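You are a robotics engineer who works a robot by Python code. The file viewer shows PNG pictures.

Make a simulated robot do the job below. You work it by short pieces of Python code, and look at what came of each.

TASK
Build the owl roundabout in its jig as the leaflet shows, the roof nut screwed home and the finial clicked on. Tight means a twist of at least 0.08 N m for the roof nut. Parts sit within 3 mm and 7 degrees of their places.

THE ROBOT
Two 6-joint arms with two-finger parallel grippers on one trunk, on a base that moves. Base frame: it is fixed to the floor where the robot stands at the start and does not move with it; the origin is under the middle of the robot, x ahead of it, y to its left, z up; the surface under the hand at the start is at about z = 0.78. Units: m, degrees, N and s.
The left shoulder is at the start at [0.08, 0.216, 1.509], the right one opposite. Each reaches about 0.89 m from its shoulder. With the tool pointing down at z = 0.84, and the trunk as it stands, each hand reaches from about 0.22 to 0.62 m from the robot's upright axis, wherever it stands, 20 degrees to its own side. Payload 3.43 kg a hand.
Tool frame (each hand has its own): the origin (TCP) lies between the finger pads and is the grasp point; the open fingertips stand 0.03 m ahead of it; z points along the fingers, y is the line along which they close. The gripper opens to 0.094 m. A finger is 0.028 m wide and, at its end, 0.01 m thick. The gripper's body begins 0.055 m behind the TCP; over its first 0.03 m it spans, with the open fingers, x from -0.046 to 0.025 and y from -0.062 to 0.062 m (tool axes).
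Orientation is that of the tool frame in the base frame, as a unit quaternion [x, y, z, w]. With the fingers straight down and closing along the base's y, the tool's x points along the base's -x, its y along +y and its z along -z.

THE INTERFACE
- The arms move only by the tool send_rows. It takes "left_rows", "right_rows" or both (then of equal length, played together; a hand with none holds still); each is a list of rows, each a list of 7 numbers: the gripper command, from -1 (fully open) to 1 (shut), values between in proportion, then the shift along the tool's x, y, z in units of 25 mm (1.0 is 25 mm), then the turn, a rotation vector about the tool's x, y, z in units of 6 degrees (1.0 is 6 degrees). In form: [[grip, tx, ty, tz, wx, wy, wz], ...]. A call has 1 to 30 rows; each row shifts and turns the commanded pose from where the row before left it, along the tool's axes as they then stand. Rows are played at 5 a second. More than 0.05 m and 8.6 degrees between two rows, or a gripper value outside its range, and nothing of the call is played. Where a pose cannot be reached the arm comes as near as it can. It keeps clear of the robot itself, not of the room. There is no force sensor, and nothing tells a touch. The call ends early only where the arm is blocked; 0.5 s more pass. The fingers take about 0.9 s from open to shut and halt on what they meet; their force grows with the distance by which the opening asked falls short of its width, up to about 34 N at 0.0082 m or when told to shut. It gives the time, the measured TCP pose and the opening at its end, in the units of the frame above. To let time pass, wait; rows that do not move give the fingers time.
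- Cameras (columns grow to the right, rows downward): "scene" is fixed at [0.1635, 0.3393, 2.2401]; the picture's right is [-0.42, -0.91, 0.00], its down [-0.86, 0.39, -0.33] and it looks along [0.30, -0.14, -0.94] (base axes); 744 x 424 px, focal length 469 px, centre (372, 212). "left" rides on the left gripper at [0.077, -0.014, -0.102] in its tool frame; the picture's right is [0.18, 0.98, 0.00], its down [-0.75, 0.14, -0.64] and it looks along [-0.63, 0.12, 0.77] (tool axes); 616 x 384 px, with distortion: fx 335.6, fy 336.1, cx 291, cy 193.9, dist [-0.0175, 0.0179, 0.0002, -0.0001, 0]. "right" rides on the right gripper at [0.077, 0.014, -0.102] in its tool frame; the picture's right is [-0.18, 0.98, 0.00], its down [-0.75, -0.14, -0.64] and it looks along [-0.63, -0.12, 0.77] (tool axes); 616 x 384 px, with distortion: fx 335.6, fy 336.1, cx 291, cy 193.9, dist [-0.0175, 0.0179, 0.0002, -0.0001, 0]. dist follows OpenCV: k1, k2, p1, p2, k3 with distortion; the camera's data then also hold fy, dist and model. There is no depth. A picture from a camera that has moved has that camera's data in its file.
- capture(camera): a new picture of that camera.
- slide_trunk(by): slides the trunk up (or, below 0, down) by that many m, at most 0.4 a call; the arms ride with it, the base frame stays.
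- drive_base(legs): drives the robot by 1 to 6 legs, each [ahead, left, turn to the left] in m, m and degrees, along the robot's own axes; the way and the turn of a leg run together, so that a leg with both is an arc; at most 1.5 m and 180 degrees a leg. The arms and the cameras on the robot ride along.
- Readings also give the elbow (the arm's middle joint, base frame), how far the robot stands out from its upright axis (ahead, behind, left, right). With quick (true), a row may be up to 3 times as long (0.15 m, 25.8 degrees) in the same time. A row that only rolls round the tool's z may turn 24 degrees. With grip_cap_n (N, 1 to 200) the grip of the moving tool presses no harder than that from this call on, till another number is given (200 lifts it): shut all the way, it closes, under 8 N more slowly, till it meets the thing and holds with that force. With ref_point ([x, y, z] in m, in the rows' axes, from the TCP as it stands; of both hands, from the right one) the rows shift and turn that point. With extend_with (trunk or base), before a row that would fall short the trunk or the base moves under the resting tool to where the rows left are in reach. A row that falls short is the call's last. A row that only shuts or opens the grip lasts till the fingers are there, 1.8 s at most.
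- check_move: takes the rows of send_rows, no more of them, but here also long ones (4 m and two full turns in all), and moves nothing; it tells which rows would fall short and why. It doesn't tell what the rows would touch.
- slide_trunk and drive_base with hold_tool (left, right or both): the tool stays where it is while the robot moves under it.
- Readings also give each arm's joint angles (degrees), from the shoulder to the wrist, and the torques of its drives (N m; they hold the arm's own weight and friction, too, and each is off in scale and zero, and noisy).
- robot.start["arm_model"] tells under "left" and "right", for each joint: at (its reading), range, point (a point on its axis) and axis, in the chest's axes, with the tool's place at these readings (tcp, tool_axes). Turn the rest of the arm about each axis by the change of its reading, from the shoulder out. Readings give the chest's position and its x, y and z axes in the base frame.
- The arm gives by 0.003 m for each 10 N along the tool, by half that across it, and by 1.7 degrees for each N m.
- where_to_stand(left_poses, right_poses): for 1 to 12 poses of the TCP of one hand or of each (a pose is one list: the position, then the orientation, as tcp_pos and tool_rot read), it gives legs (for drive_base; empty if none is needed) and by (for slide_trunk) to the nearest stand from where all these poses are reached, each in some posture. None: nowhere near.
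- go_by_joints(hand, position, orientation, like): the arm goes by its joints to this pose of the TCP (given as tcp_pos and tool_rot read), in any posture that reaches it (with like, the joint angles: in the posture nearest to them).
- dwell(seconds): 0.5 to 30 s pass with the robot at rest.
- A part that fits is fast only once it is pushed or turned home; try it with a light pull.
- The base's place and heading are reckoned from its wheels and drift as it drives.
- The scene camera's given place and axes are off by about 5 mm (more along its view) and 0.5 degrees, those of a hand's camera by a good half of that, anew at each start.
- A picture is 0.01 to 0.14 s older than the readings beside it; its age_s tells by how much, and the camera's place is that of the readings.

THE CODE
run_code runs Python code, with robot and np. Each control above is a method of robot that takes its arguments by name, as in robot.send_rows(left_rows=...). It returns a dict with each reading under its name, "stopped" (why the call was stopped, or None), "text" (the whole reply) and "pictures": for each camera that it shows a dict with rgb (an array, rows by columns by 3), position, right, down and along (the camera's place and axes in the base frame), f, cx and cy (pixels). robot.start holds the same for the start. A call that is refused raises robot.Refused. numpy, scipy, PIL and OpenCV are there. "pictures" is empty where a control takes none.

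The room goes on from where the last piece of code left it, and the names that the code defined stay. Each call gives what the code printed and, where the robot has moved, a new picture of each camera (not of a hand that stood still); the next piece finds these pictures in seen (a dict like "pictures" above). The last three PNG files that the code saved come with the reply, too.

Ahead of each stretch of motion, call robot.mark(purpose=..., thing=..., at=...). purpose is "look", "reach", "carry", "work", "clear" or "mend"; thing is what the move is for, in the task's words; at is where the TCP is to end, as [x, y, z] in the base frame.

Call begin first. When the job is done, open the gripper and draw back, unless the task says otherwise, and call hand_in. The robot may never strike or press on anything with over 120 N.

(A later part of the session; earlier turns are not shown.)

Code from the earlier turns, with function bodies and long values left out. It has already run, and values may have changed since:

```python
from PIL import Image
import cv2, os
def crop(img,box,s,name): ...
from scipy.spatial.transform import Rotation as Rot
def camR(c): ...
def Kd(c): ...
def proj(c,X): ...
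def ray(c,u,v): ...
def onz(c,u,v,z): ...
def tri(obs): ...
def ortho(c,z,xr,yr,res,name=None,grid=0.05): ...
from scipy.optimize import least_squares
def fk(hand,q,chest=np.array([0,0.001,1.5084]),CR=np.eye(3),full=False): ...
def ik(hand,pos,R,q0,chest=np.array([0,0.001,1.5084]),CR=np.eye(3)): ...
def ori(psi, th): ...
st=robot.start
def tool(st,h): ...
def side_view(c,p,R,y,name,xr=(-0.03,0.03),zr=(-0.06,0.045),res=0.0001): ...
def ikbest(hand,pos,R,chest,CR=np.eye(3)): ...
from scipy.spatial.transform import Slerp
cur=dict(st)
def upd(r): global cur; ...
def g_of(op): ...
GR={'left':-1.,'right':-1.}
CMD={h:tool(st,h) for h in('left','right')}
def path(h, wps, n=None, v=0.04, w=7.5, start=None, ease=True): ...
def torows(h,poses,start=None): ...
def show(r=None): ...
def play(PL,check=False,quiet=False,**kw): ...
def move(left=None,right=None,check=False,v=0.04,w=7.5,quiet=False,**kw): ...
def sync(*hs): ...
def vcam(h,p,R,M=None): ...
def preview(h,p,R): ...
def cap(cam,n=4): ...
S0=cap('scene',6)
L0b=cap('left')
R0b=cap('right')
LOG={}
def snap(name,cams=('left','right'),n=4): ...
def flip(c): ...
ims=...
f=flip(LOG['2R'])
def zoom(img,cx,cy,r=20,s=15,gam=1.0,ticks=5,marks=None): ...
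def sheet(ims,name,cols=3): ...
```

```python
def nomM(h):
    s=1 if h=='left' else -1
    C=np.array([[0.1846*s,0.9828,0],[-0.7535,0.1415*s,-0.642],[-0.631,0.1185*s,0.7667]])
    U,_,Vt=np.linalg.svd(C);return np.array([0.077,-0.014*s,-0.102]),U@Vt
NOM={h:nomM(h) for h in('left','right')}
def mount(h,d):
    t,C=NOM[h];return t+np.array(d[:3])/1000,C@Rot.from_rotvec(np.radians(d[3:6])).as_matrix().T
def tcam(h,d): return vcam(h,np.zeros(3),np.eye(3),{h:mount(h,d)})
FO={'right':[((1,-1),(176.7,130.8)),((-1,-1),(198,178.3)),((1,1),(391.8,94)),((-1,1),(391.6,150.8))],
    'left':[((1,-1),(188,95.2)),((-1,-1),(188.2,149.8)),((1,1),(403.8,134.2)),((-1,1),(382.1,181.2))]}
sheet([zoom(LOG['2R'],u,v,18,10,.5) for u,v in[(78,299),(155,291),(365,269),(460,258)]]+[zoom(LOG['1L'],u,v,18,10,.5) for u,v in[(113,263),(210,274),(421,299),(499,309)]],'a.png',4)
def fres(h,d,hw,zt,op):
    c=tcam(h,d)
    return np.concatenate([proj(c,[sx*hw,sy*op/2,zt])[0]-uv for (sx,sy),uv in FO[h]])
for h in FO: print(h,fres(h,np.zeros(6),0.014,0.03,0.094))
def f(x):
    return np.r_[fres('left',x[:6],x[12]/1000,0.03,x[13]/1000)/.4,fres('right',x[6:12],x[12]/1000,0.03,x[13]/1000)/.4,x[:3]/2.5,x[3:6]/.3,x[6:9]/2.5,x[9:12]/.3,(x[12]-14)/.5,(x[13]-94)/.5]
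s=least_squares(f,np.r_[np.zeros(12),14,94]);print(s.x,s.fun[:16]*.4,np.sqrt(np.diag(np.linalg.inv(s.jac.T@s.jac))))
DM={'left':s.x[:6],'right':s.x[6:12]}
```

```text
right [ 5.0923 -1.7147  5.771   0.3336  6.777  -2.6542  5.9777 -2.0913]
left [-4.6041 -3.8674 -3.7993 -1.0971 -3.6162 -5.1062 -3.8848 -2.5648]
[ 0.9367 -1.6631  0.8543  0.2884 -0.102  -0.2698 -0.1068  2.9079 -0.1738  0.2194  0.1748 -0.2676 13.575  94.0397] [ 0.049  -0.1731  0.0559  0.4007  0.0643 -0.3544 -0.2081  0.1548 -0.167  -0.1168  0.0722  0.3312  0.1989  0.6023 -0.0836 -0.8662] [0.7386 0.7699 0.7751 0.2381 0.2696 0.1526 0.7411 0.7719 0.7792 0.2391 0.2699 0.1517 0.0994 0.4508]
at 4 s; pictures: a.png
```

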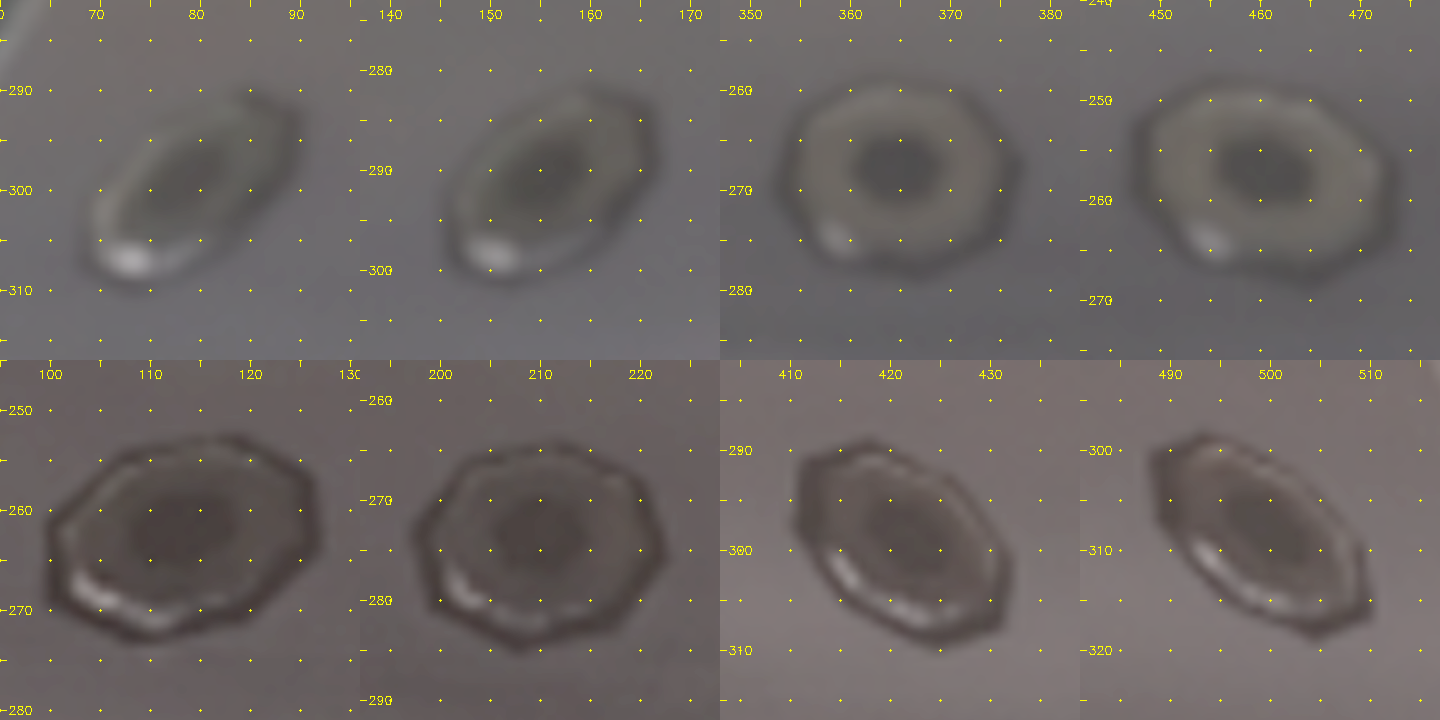

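```python
SC={'right':[(78.7,299.6),(155.2,290.8),(365,268.2),(460.3,257.4)],'left':[(113.3,262.5),(209.8,274),(421.2,298.8),(499.3,308.2)]}
def sres(h,d,s4):
    xs,zs,y1,y2=np.array(s4)/1000
    return (proj(tcam(h,d),[[xs,y,zs] for y in(-y2,-y1,y1,y2)])-SC[h]).ravel()
def calres(x):
    return np.r_[fres('left',x[:6],x[12]/1000,0.03,x[13]/1000)/.4,fres('right',x[6:12],x[12]/1000,0.03,x[13]/1000)/.4,sres('left',x[:6],x[14:18])/.3,sres('right',x[6:12],x[14:18])/.3,x[:3]/2.,x[3:6]/.3,x[6:9]/2.,x[9:12]/.3,(x[12]-14)/.5,(x[13]-94)/.5]
s=least_squares(calres,np.r_[np.zeros(12),14,94,20,-60,22,40]);print(s.x,'\n',s.fun[:32],'\n',np.sqrt(np.diag(np.linalg.inv(s.jac.T@s.jac))))
CAL=s.x.copy();DM={'left':s.x[:6],'right':s.x[6:12]}
def handpose(c,src='cam'):
    h=c['cam']
    if src=='cam':
        t,C=NOM[h];A=camR(c);U,_,Vt=np.linalg.svd(A);A=U@Vt;R=A.T@C;return c['position']-R@t,R
    if src=='tcp': return tool(c['st'],h)
    if src=='fk': return fk(h,c['st'][h+'_joint angles'],np.array(c['st']['chest position']),np.array(c['st']['chest axes']).T)
def cc(k,src='cam'):
    c=LOG[k] if isinstance(k,str) else k
    if c['cam']=='scene': return c
    p,R=handpose(c,src);o=vcam(c['cam'],p,R,{c['cam']:mount(c['cam'],DM[c['cam']])});o['rgb']=c['rgb'];o['p']=p;o['R']=R;return o
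for k in LOG:
    if LOG[k]['cam']!='scene': print(k,[handpose(LOG[k],s_)[0] for s_ in('cam','tcp','fk')])
def chest(): return np.array(cur['chest position']),np.array(cur['chest axes']).T
def reach(h,p,R,dz=0):
    ch,CR=chest();return [q.round() for q in ikbest(h,np.array(p),R,ch+[0,0,dz],CR) if q[5]<20]
CORN=np.array([-0.0136,0,0.03])
for psi in (50,60,70,80):
    R=ori(psi,45)
    print(psi,[reach('right',np.array(p)-R@CORN,R) for p in[(0.44,-0.16,0.78),(0.44,-0.16,0.9),(0.455,0.185,0.98),(0.455,0.185,0.80)]])
```

```text
[  0.7495  -1.7271   0.9958   0.2531  -0.0631  -0.2529   0.0435   2.5938  -0.3582   0.1042   0.1532  -0.2816  13.5734  94.0291  24.4725 -62.9384  21.0052
  38.2112] 
 [-0.1326 -0.4044 -0.0662  1.2634  0.6146 -1.0321 -0.1113  0.4403  0.0946 -0.1192  0.5787  0.865   0.2879  1.433  -0.4414 -2.5111 -0.0457 -0.242  -0.0703
  0.063   0.7281  0.5233 -0.7473 -0.4014 -0.9237 -0.5804  0.9288  0.7295 -0.0528 -0.3189 -0.0961  0.2213] 
 [0.5756 0.2944 0.6693 0.0745 0.1949 0.0928 0.578  0.3071 0.6733 0.078  0.195  0.0935 0.0971 0.431  0.6138 0.5896 0.2309 0.4116]
0L [array([0.4785, 0.42  , 1.0679]), array([0.4789, 0.4221, 1.0685]), array([0.4782, 0.4222, 1.0695])]
0R [array([ 0.5442, -0.1182,  1.0245]), array([ 0.5448, -0.1179,  1.0254]), array([ 0.5439, -0.117 ,  1.026 ])]
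1L [array([0.6493, 0.6843, 1.0692]), array([0.6511, 0.6854, 1.0706]), array([0.6507, 0.6841, 1.0704])]
1R [array([0.616 , 0.1431, 1.0257]), array([0.6155, 0.1423, 1.0262]), array([0.6153, 0.1422, 1.0256])]
2R [array([0.683 , 0.1141, 1.0567]), array([0.6823, 0.1141, 1.0561]), array([0.6818, 0.1145, 1.0559])]
50 [[], [array([ 54.,  20.,   0.,  58.,  40., -98.,  64.])], [array([  8., -21.,   0., 118.,  42., -80., 110.])], [array([  8., -13.,   0.,  77.,  52., -57.,  85.])]]
60 [[], [array([  52.,   25.,    0.,   49.,   37., -100.,   55.])], [array([  9., -17.,   0., 114.,  44., -88., 102.])], [array([  9.,  -9.,   0.,  74.,  50., -66.,  78.])]]
70 [[], [array([  50.,   31.,    0.,   39.,   33., -102.,   46.])], [array([ 10., -13.,   0., 111.,  45., -96.,  95.])], [array([ 10.,  -5.,   0.,  70.,  48., -73.,  71.])]]
80 [[], [array([ 48.,  39.,   0.,  25.,  28., -99.,  37.])], [array([   9.,   -8.,    0.,  107.,   46., -103.,   89.])], [array([  9.,  -1.,   0.,  65.,  45., -79.,  65.])]]
at 4 s; pictures: none, as the robot has not moved
```

```python
R=ori(50,45);tg=np.array([0.44,-0.16,0.89])-R@CORN
move(right=[(tg,R),(tg-[0,0,0.11],R)],check=True)
robot.mark(purpose='reach',thing='washer',at=list(tg))
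move(right=[(tg,R,g_of(0.055))])
snap('3',('right','scene'))
crop(LOG['3R']['rgb'],(0,0,616,384),2.4,'a.png');crop(LOG['3S']['rgb'],(420,170,560,290),8,'b.png')
```

```text
23 rows: right hand would fall short: row 22, 23 (row 22: the arm is stretched; short by 0.033 m and 0.0 degrees; the last pose is in reach with the trunk moved by -0.15 m; with extend_with the robot looks for a place from which the rows are in reach)
left tcp [0.652  0.688  1.0694] err mm [-0.2 -0.3  0.2] deg [0. 0. 0.] open 0.0937 q [27.3, 17.6, 0.0, 97.2, 0.0, -114.9, -27.3] tau [1.24, 15.09, -0.72, 6.18, -0.15, -0.19, -0.19]
right tcp [ 0.4327 -0.17    0.917 ] err mm [ 0.2 -1.1 -3.8] deg [ 0.09 -0.28  0.18] open 0.0595 q [54.0, 21.2, 0.0, 53.1, 40.4, -95.4, 61.2] tau [-1.45, 13.93, -0.68, 6.15, 0.69, -0.44, -0.04]
t 9.4 stopped None chest [0.1039, 0.3616, 1.5086] base [0.1044, 0.3621, -10.9]
at 9 s; pictures: scene, right, a.png, b.png
```

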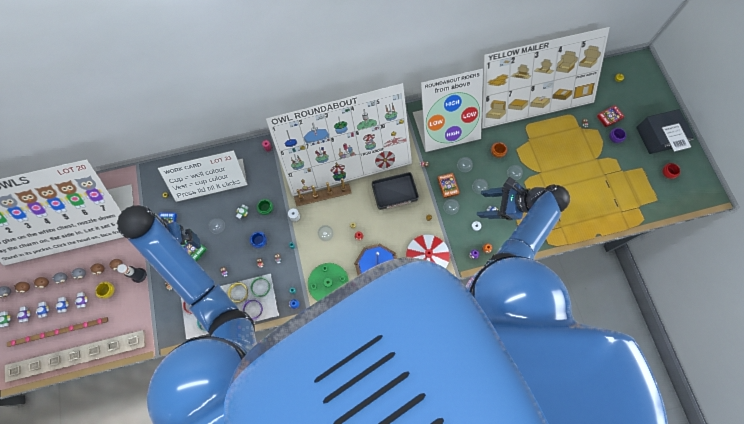

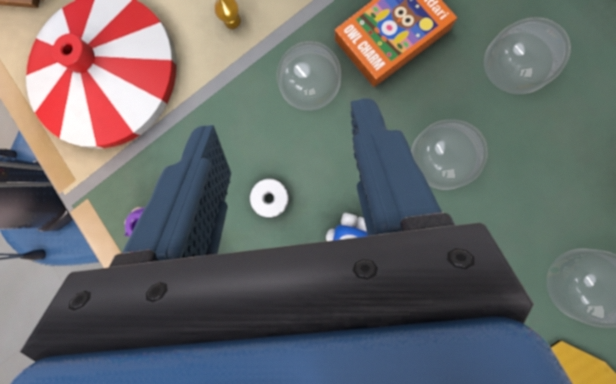

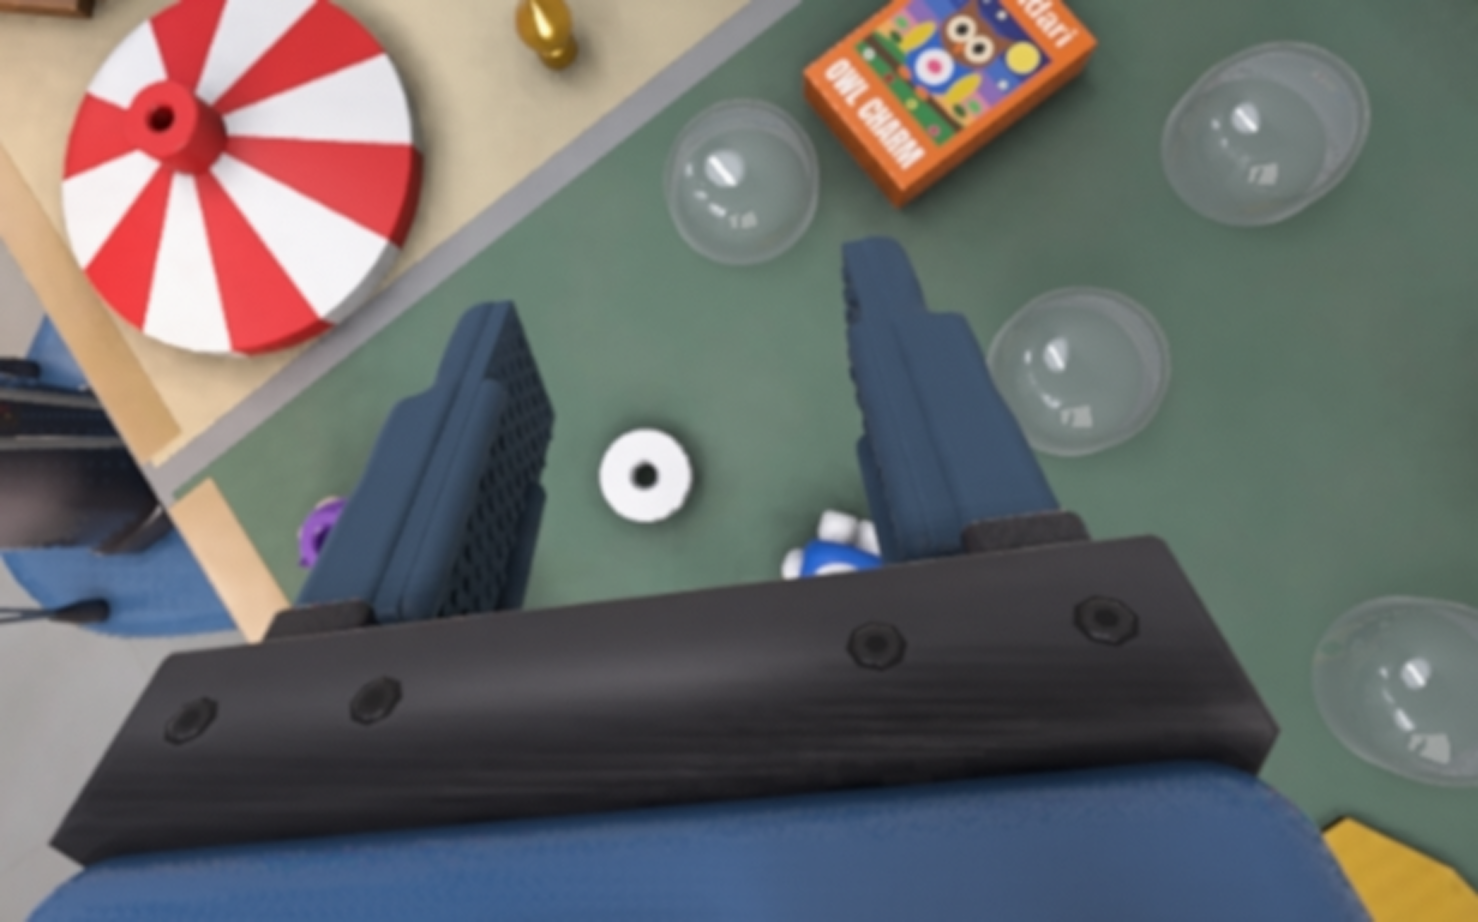

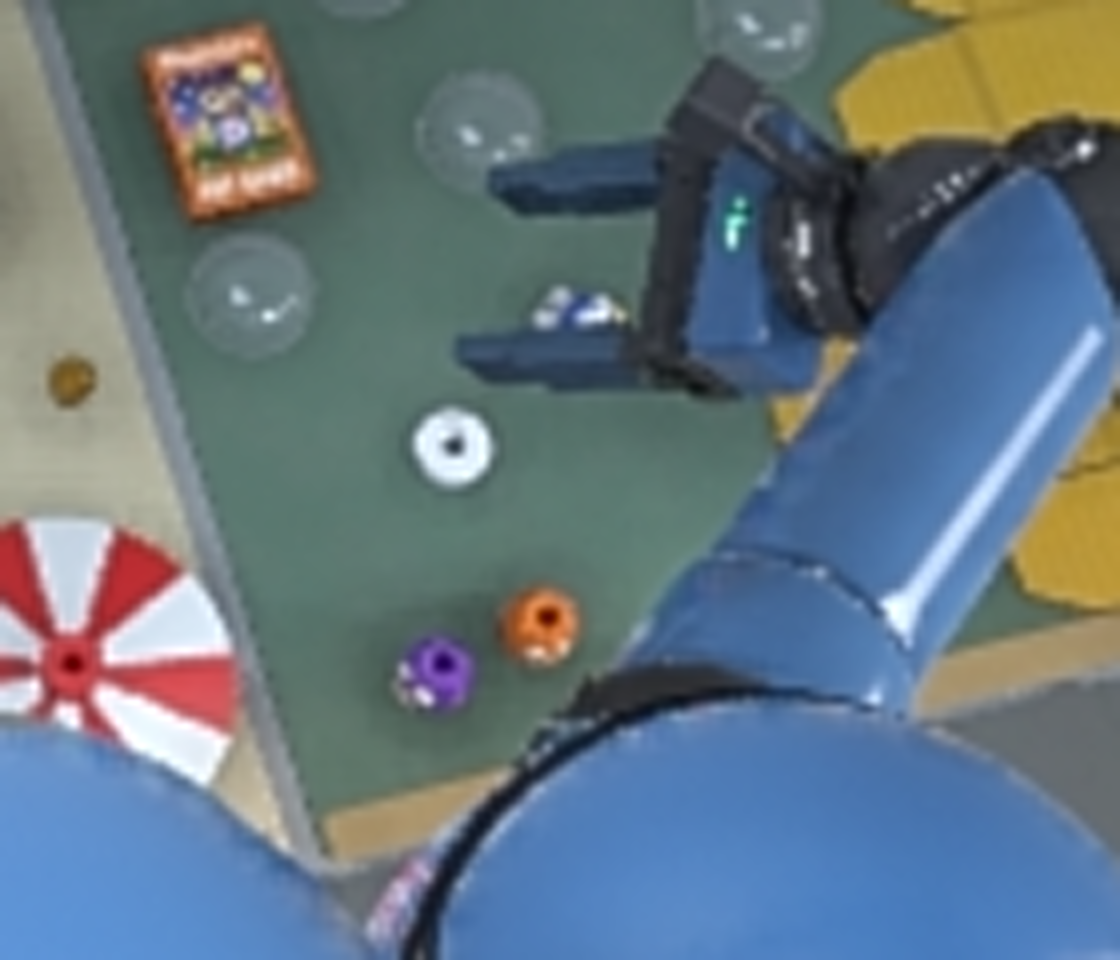

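```python
def path(h,wps,n=None,v=0.04,w=7.5,start=None,ease=True):
    # wps: (pos,R[,grip]); the grip of a waypoint is ordered as its segment begins
    p0,R0_=start if start else CMD[h]
    P_=[p0];R_=[R0_];G=[GR[h]]
    for wp in wps:
        P_.append(np.array(wp[0],float));R_.append(wp[1] if wp[1] is not None else R_[-1]);G.append(wp[2] if len(wp)>2 else G[-1])
    cost=[max(np.linalg.norm(P_[i+1]-P_[i])/(wps[i][3] if len(wps[i])>3 else v),np.degrees(Rot.from_matrix(R_[i].T@R_[i+1]).magnitude())/w,1e-3) for i in range(len(wps))]
    s=np.r_[0,np.cumsum(cost)]
    need=int(np.ceil(s[-1]))+(1 if ease and s[-1]>2 else 0)
    if n is None: n=max(need,1)
    wt=np.ones(n)
    if ease and n>3: wt[0]=wt[-1]=0.5
    t=np.minimum(np.cumsum(wt)/wt.sum()*s[-1],s[-1])
    sl=Slerp(s,Rot.from_matrix(np.array(R_)))
    P_=np.array(P_)
    return [(np.array([np.interp(x,s,P_[:,k]) for k in range(3)]),sl(x).as_matrix(),float(G[min(np.searchsorted(s,x-1e-9),len(G)-1)])) for x in t]
sheet([zoom(LOG['1R'],45,85,45,7),zoom(LOG['3R'],395,45,45,7),zoom(LOG['0R'],282,62,45,7),zoom(LOG['3R'],268,198,45,7)],'a.png',2)
print(robot.capture(camera='right')['text'])
```

```text
taken
at 9 s; pictures: a.png
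```

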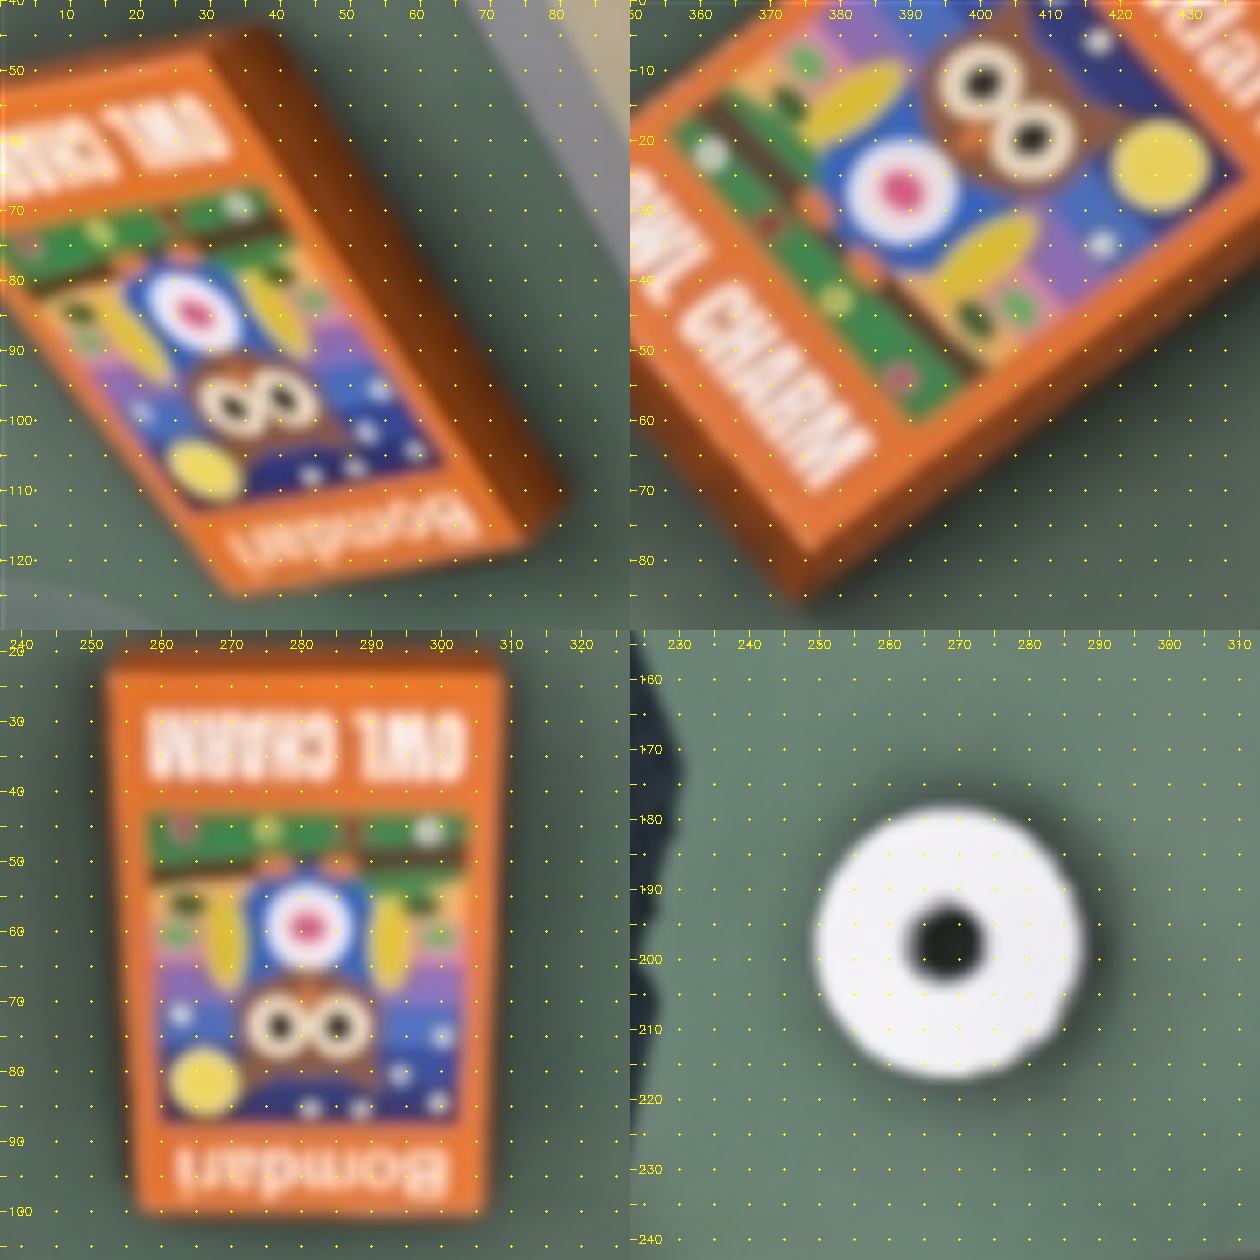

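```python
c0,c1,c3=cc('0R'),cc('1R'),cc('3R')
F={'chest':[(280.9,59.5),(28,84.8),(388.8,27.3)],'eyeA':[(277,73.5),(33.6,98),(407.3,19.7)],'eyeB':[(285.3,73.5),(40.4,96.8),(400.3,11.8)],'moon':[(266.3,81.7),(29.5,107),(425.8,23.6)],'flower':[(298.2,45.8),(34,69.4),(361.5,22)]}
for k,o in F.items():
    print(k,'1-3',tri([(c1,*o[1]),(c3,*o[2])]),'0-3',tri([(c0,*o[0]),(c3,*o[2])]))
def vheight(c,top,bot):
    r=ray(c,*bot);t=((top-c['position'])[:2]@r[:2])/(r[:2]@r[:2]);return c['position']+t*r
zt=tri([(c1,*F['chest'][1]),(c3,*F['chest'][2])])[0][2]
for c,a,b in((c1,(75.5,117.5),(82.5,110.5)),(c1,(29.5,46.5),(38.5,43)),(c3,(375.8,79),(374.5,87))):
    T=onz(c,*a,zt);print(T,vheight(c,T,b))
for z in(0.775,0.785,0.79): print(onz(c3,268.4,197.6,z),np.linalg.norm(onz(c3,249.3,197.6,z)-onz(c3,287.5,197.6,z)))
```

```text
chest 1-3 (array([ 0.5721, -0.1239,  0.7964]), [array([0.2, 0.8]), array([-0.9,  0.7])]) 0-3 (array([ 0.5646, -0.1292,  0.8132]), [array([ 0.4, -1.1]), array([ 1.4, -0.6])])
eyeA 1-3 (array([ 0.585 , -0.1305,  0.7963]), [array([0.2, 1. ]), array([-1.2,  0.9])]) 0-3 (array([ 0.5767, -0.1354,  0.8132]), [array([ 0.4, -0.9]), array([ 1.2, -0.6])])
eyeB 1-3 (array([ 0.5864, -0.1225,  0.7966]), [array([0.2, 0.9]), array([-1.1,  0.8])]) 0-3 (array([ 0.5781, -0.1277,  0.8133]), [array([ 0.3, -0.9]), array([ 1.2, -0.5])])
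moon 1-3 (array([ 0.591 , -0.143 ,  0.7961]), [array([0.1, 1. ]), array([-1.3,  0.9])]) 0-3 (array([ 0.5827, -0.1471,  0.8127]), [array([ 0.4, -0.9]), array([ 1.4, -0.6])])
flower 1-3 (array([ 0.5625, -0.1052,  0.7967]), [array([0.2, 0.8]), array([-0.8,  0.6])]) 0-3 (array([ 0.5556, -0.1117,  0.8135]), [array([ 0.4, -1.1]), array([ 1.3, -0.7])])
[ 0.6171 -0.1055  0.7964] [ 0.6168 -0.1056  0.78  ]
[ 0.5442 -0.0913  0.7964] [ 0.5449 -0.0913  0.7828]
[ 0.5363 -0.1437  0.7964] [ 0.5366 -0.1444  0.7818]
[ 0.4139 -0.1399  0.775 ] 0.03204688162612112
[ 0.4147 -0.1418  0.785 ] 0.0308664800257851
[ 0.4151 -0.1428  0.79  ] 0.03027627922561711
at 9 s; pictures: none, as the robot has not moved
```

```python
robot.mark(purpose='reach',thing='washer',at=[0.433,-0.17,0.857])
def slide(by,**kw):
    r=upd(robot.slide_trunk(by=by,**kw))
    for h in CMD:
        if kw.get('hold_tool') not in(h,'both'): CMD[h]=(CMD[h][0]+[0,0,by],CMD[h][1])
    show()
slide(-0.06)
snap('4',('right',))
c4=cc('4R')
for k in('3R','4R'): print(k,[handpose(LOG[k],s_)[0] for s_ in('cam','tcp','fk')])
u=proj(c4,[0.4147,-0.1418,0.787])[0]
sheet([zoom(c4,*u,45,10),zoom(c3,228,20,45,10)],'a.png',2)
```

```text
left tcp [0.6511 0.6883 1.0099] err mm [-1.1  0.   0.7] deg [0. 0. 0.] open 0.0937 q [27.4, 17.6, 0.0, 97.3, 0.0, -114.9, -27.4] tau [0.99, 14.32, -0.69, 6.2, -0.12, -0.1, -0.2]
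right tcp [ 0.4318 -0.1707  0.8579] err mm [-0.7 -1.8 -2.9] deg [ 0.09 -0.28  0.18] open 0.0552 q [54.1, 21.0, 0.0, 53.3, 40.4, -95.6, 61.3] tau [-1.38, 15.24, -0.53, 5.62, 0.74, -0.26, -0.1]
t 10.7 stopped None chest [0.1041, 0.3623, 1.4491] base [0.1044, 0.3621, -10.9]
3R [array([ 0.4343, -0.1686,  0.9196]), array([ 0.4327, -0.17  ,  0.917 ]), array([ 0.4331, -0.1705,  0.9183])]
4R [array([ 0.433 , -0.1686,  0.8593]), array([ 0.4318, -0.1707,  0.8579]), array([ 0.432 , -0.1688,  0.8585])]
at 11 s; pictures: scene, right, left, a.png
```

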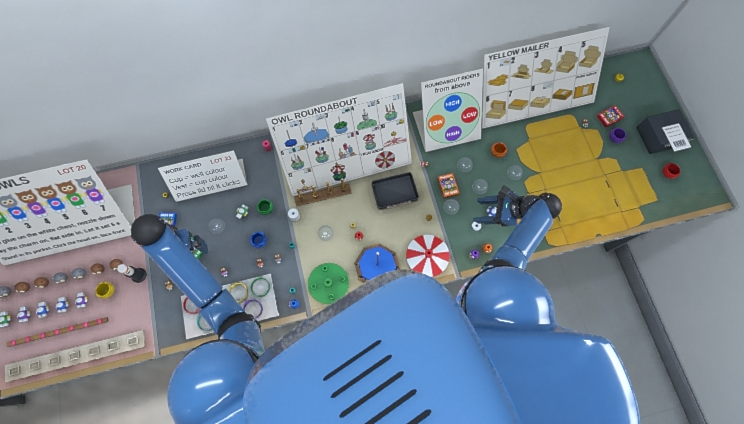

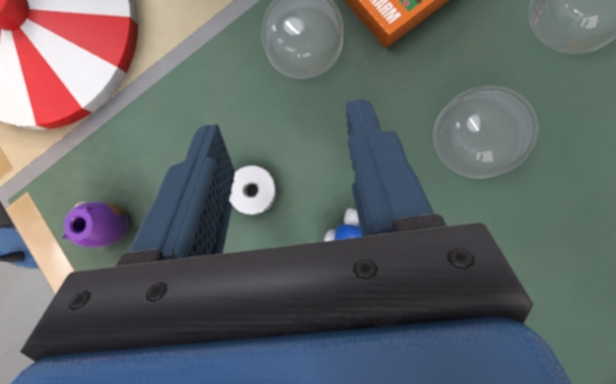

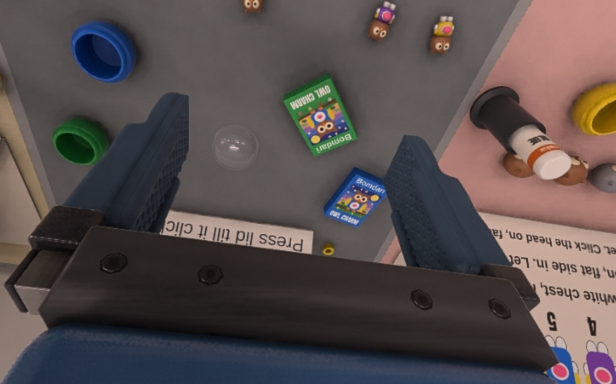

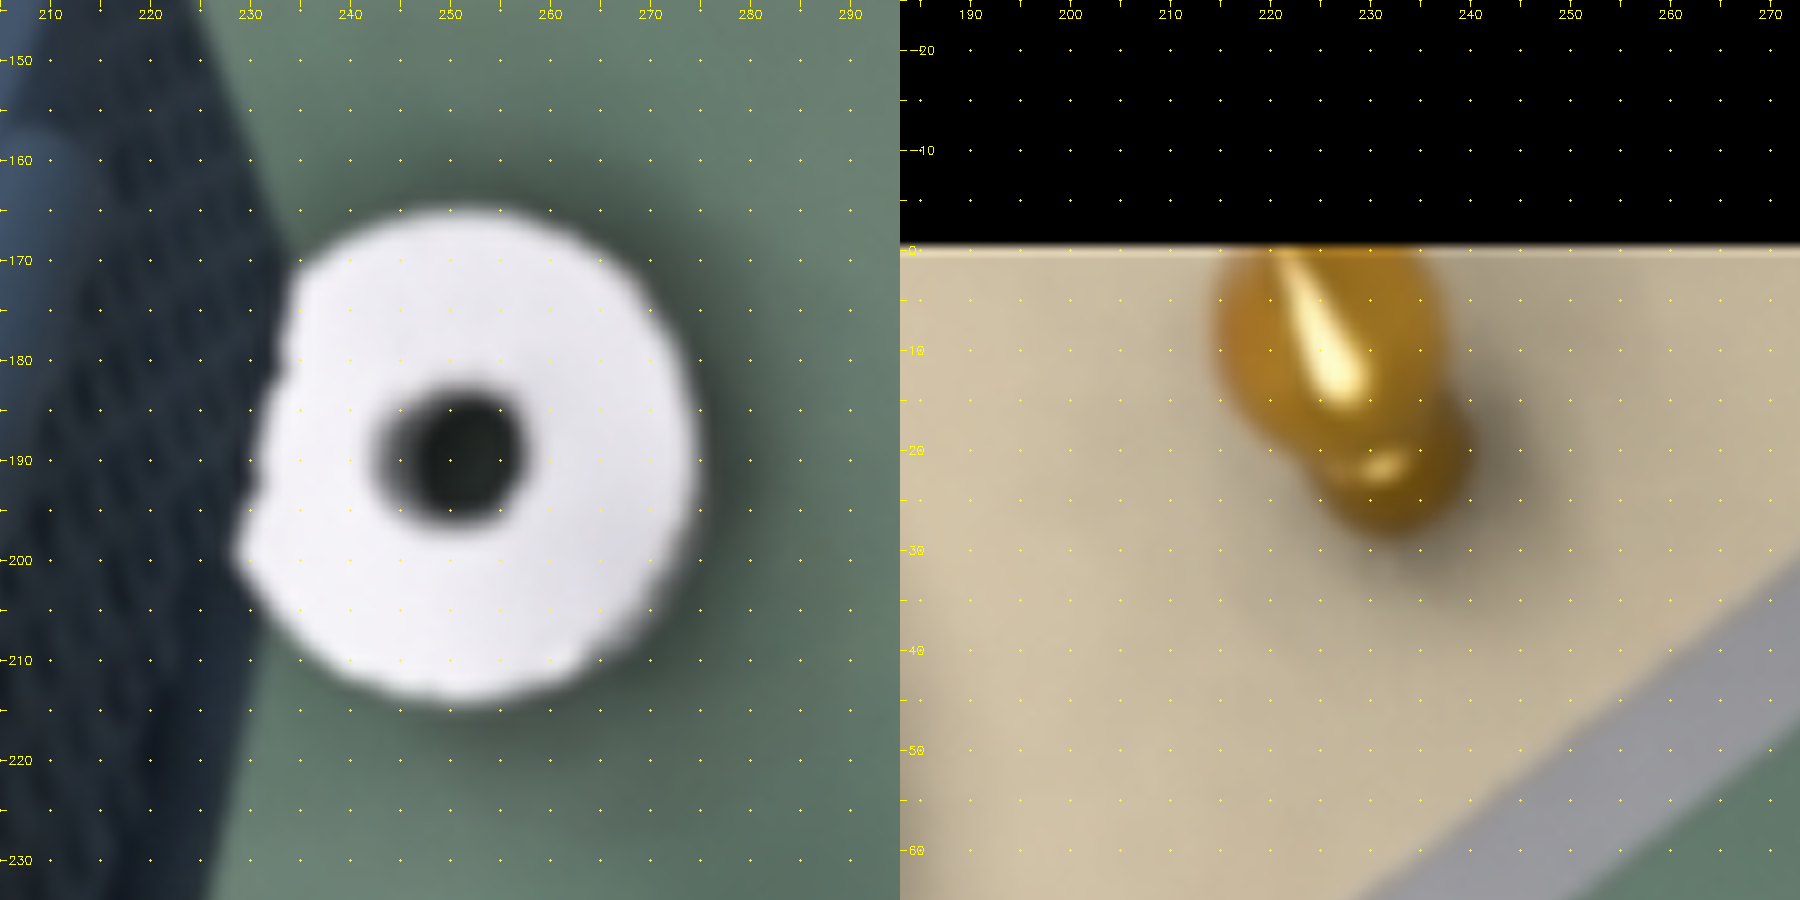

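```python
r=robot.capture(camera='right');print(r.keys())
def gray(c): return cv2.cvtColor(c['rgb'],cv2.COLOR_RGB2GRAY).astype('f4')
def patch(c,X,z,half,res):
    g=np.arange(-half,half,res);A,B=np.meshgrid(g,g)
    uv=proj(c,np.c_[X[0]-B.ravel(),X[1]-A.ravel(),np.full(A.size,z)])
    return cv2.remap(c['rgb'],uv[:,0].reshape(A.shape).astype('f4'),uv[:,1].reshape(A.shape).astype('f4'),cv2.INTER_CUBIC)
def match(ca,uva,cb,z,half=0.008,res=0.0002,srch=0.006):
    X=onz(ca,*uva,z);a=patch(ca,X,z,half,res).astype('f4');b=patch(cb,X,z,half+srch,res).astype('f4')
    m=cv2.matchTemplate(b,a,cv2.TM_CCOEFF_NORMED);_,mx,_,(j,i)=cv2.minMaxLoc(m)
    d=(np.array([i,j])-(m.shape[0]-1)/2)*res
    return proj(cb,X-np.r_[d,0])[0],mx
for n,uv,z in[('box corner',(387,37),0.796),('mat corner',(25,193),0.781),('strip corner',(8,175),0.781),('box text',(393,14),0.796),('washer',(250.3,189.8),0.787),('purple',(78,224),0.81),('rooftip',(132,23),0.79),('rooftip2',(36,122),0.79)]:
    u,mx=match(c4,uv,c3,z);print(n,u,round(mx,2),tri([(c4,*uv),(c3,*u)]))
cl1,cl4=cc('1L'),None
snap('4',('left',));cl4=cc('4L')
sheet([zoom(c4,387,37,20,15),zoom(c4,20,190,20,15),zoom(c3,80,197,20,15)],'a.png',3)
```

```text
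dict_keys(['stopped', 'text', 'taken', 'pictures'])
box corner [374.3987  80.0931] 0.98 (array([ 0.539 , -0.141 ,  0.7859]), [array([0.6, 0.1]), array([-0.5, -0.1])])
mat corner [ 85.448  199.6281] 0.99 (array([ 0.3009, -0.0187,  0.7751]), [array([ 0.1, -0.4]), array([-0. ,  0.3])])
strip corner [ 76.4693 180.1551] 0.48 (array([ 0.314 , -0.0143,  0.7935]), [array([ 0.3, -4. ]), array([-0.2,  3.2])])
box text [379.0133  62.7047] 0.91 (array([ 0.5505, -0.135 ,  0.7888]), [array([0.7, 0.1]), array([-0.5, -0.1])])
washer [267.7983 197.9865] 0.99 (array([ 0.414 , -0.1417,  0.7849]), [array([ 0.1, -0.2]), array([-0.1,  0.1])])
purple [135.8156 224.4418] 0.45 (array([ 0.3314, -0.0836,  0.8058]), [array([ 0. , -0.4]), array([-0. ,  0.3])])
rooftip [172.6099  64.914 ] 0.98 (array([ 0.4413, -0.0021,  0.7853]), [array([ 0.3, -0.3]), array([-0.2,  0.2])])
rooftip2 [ 96.4836 143.0457] 0.99 (array([0.3475, 0.0009, 0.7873]), [array([ 0.3, -0.7]), array([-0.2,  0.5])])
at 11 s; pictures: a.png
```

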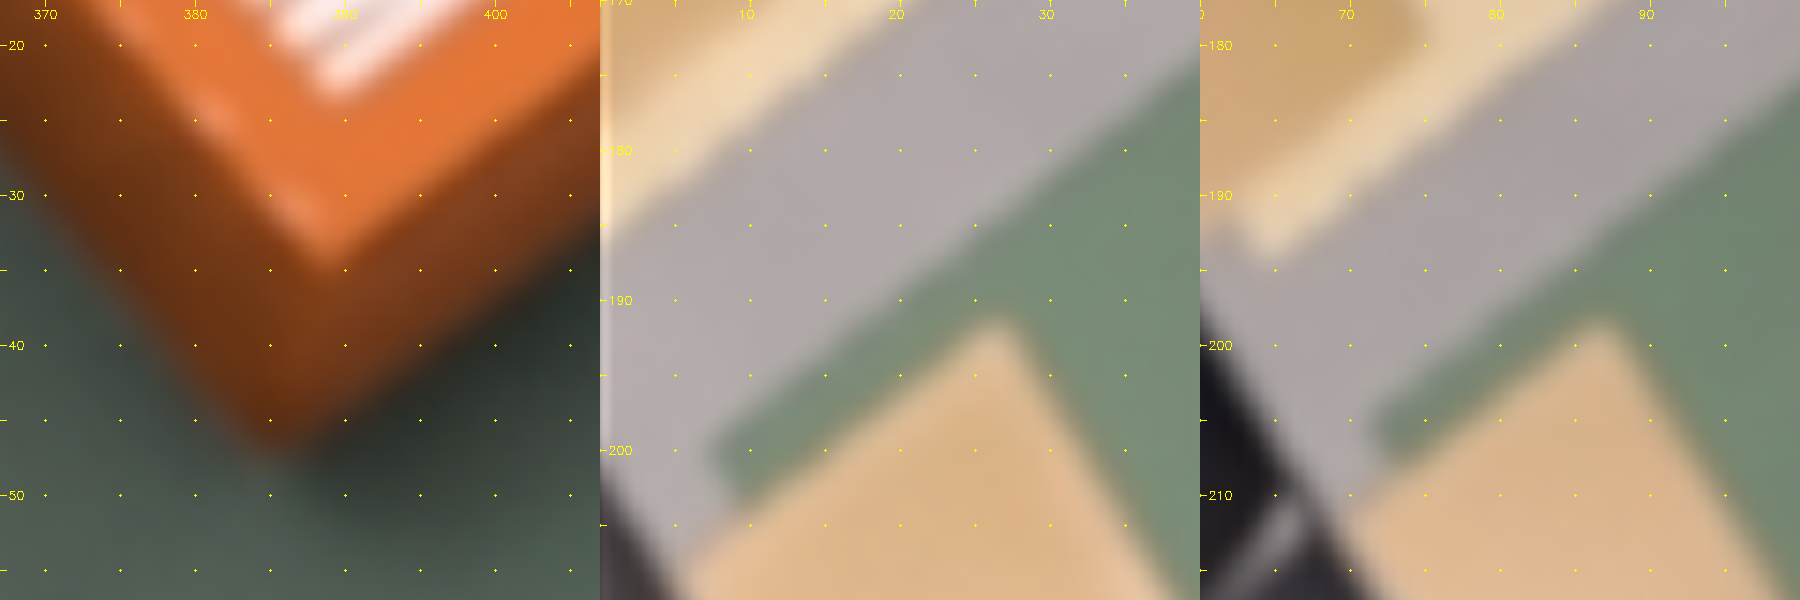

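```python
def estpose(c):
    ps=[handpose(c,s_) for s_ in('cam','tcp','fk')]
    return np.mean([p for p,_ in ps],0),Rot.from_matrix(np.array([ps[0][1],ps[0][1],ps[1][1],ps[2][1]])).mean().as_matrix()
def cc(k):
    c=LOG[k] if isinstance(k,str) else k
    if c['cam']=='scene': return c
    p,R=c['pose'] if 'pose' in c else estpose(c)
    o=vcam(c['cam'],p,R,{c['cam']:mount(c['cam'],DM[c['cam']])});o['rgb']=c['rgb'];o['p']=p;o['R']=R;o['cam']=c['cam'];return o
def look(name,h,n=4):
    snap(name,(h,),n);k=name+h[0].upper();c=cc(k);LOG[k]['cmd']=CMD[h]
    print(k,'est-cmd mm',((c['p']-CMD[h][0])*1000).round(1),'cam/tcp/fk',[((handpose(LOG[k],s_)[0]-c['p'])*1000).round(1) for s_ in('cam','tcp','fk')])
    CMD[h]=(c['p'],c['R']);return c
c3,c4=cc('3R'),cc('4R');CMD['right']=(c4['p'],c4['R'])
W=onz(c4,250.3,189.8,0.787);print(W)
R=ori(50,45);tg=np.r_[W[:2],0.784]-R@CORN
robot.mark(purpose='reach',thing='washer',at=list(tg))
move(right=[(tg+[0,0,0.014],R),(tg,R,GR['right'],0.01)],v=0.02)
c5=look('5','right')
u=proj(c5,W)[0];print(u)
sheet([zoom(c5,*u,80,6,marks=[u])],'a.png',1)
```

```text
[ 0.4135 -0.1432  0.787 ]
left tcp [0.651  0.6881 1.0094] err mm [-1.2 -0.2  0.2] deg [0. 0. 0.] open 0.0937 q [27.4, 17.6, 0.0, 97.3, 0.0, -114.9, -27.4] tau [1.18, 14.58, -0.93, 6.17, -0.1, -0.1, -0.16]
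right tcp [ 0.4049 -0.1531  0.8153] err mm [-1.1 -1.   0.5] deg [ 0.15 -0.41  0.2 ] open 0.0552 q [56.4, 19.7, 0.0, 46.9, 39.3, -91.0, 54.6] tau [-1.04, 13.93, -0.42, 5.09, 0.65, -0.36, -0.16]
t 12.1 stopped None chest [0.1042, 0.3622, 1.4491] base [0.1045, 0.3621, -10.9]
5R est-cmd mm [-0.7 -0.6  1. ] cam/tcp/fk [array([ 0.6, -0.1,  0.1]), array([-0.4, -0.4, -0.5]), array([-0.2,  0.5,  0.5])]
[291.0102 162.4091]
at 12 s; pictures: scene, right, a.png
```

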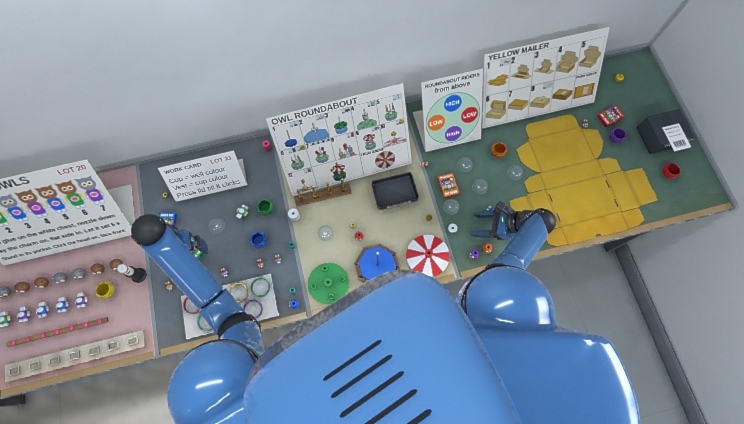

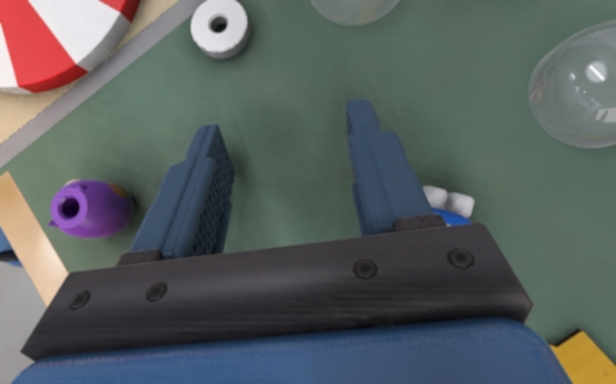

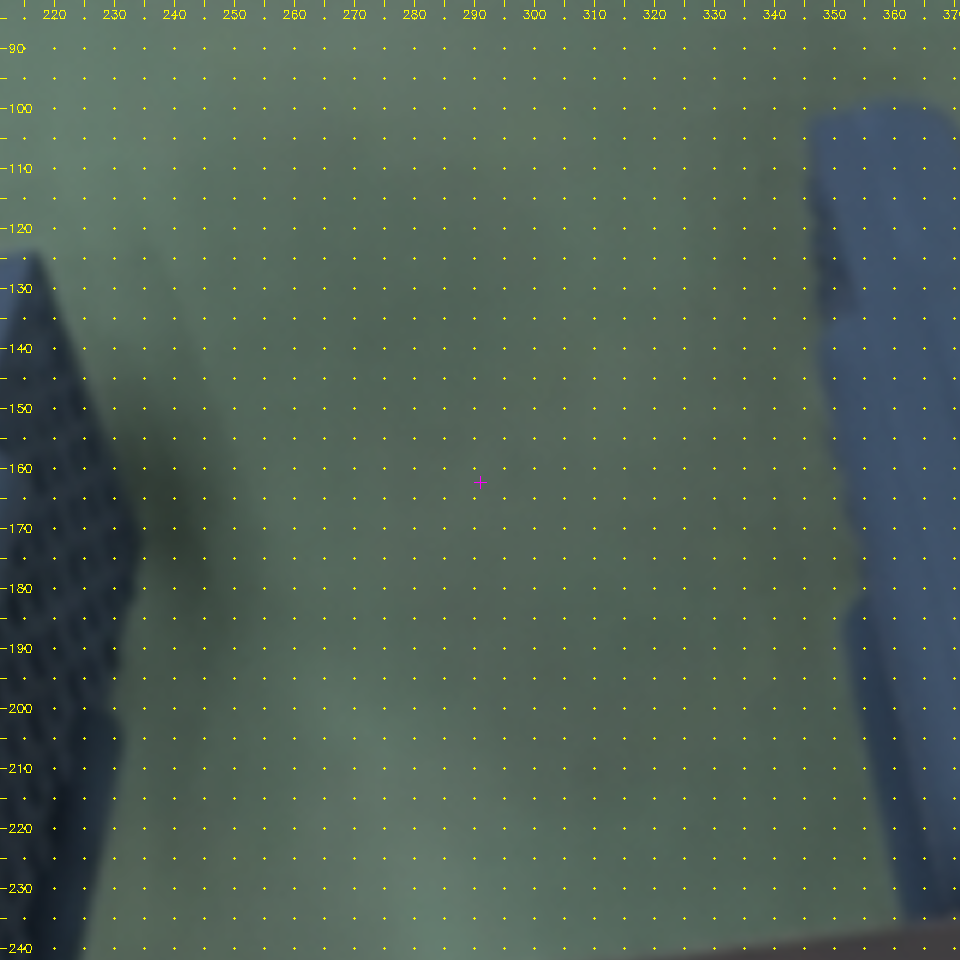

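```python
snap('5',('scene',))
sheet([zoom(c5,219,30,40,8),zoom(c5,20,170,40,8),zoom(c5,445,205,40,8),zoom(LOG['5S'],465,228,40,8),zoom(LOG['3S'],465,228,40,8),zoom(c5,90,208,40,8)],'a.png',3)
for n,uv,z in[('purple',(68,207),0.81),('rooftip',(90,71),0.79),('rooftip2',(18,88),0.79),('mat',(8,172),0.78)]:
    u,mx=match(c5,uv,c4,z,half=0.005);print(n,u,round(mx,2),tri([(c5,*uv),(c4,*u)]))
print(onz(c5,219,24,0.79),onz(c5,433,195,0.79),onz(c4,350,217,0.79),onz(c3,349,220,0.79))
```

```text
purple [ 77.096  223.9317] 0.99 (array([ 0.3235, -0.077 ,  0.7934]), [array([ 0.1, -0. ]), array([-0.1,  0. ])])
rooftip [ 93.159  112.2124] 0.98 (array([ 0.3758, -0.018 ,  0.7749]), [array([-0.3, -0. ]), array([0.2, 0. ])])
rooftip2 [ 36.0998 125.869 ] 0.97 (array([0.3408, 0.0061, 0.7781]), [array([ 0.2, -0. ]), array([-0.2,  0. ])])
mat [ 27.1124 192.7709] 0.77 (array([ 0.296 , -0.0139,  0.7659]), [array([ 0.1, -0.1]), array([-0.1,  0.1])])
[ 0.4404 -0.0693  0.79  ] [ 0.4444 -0.2005  0.79  ] [ 0.4417 -0.1981  0.79  ] [ 0.4434 -0.2009  0.79  ]
at 12 s; pictures: a.png
```

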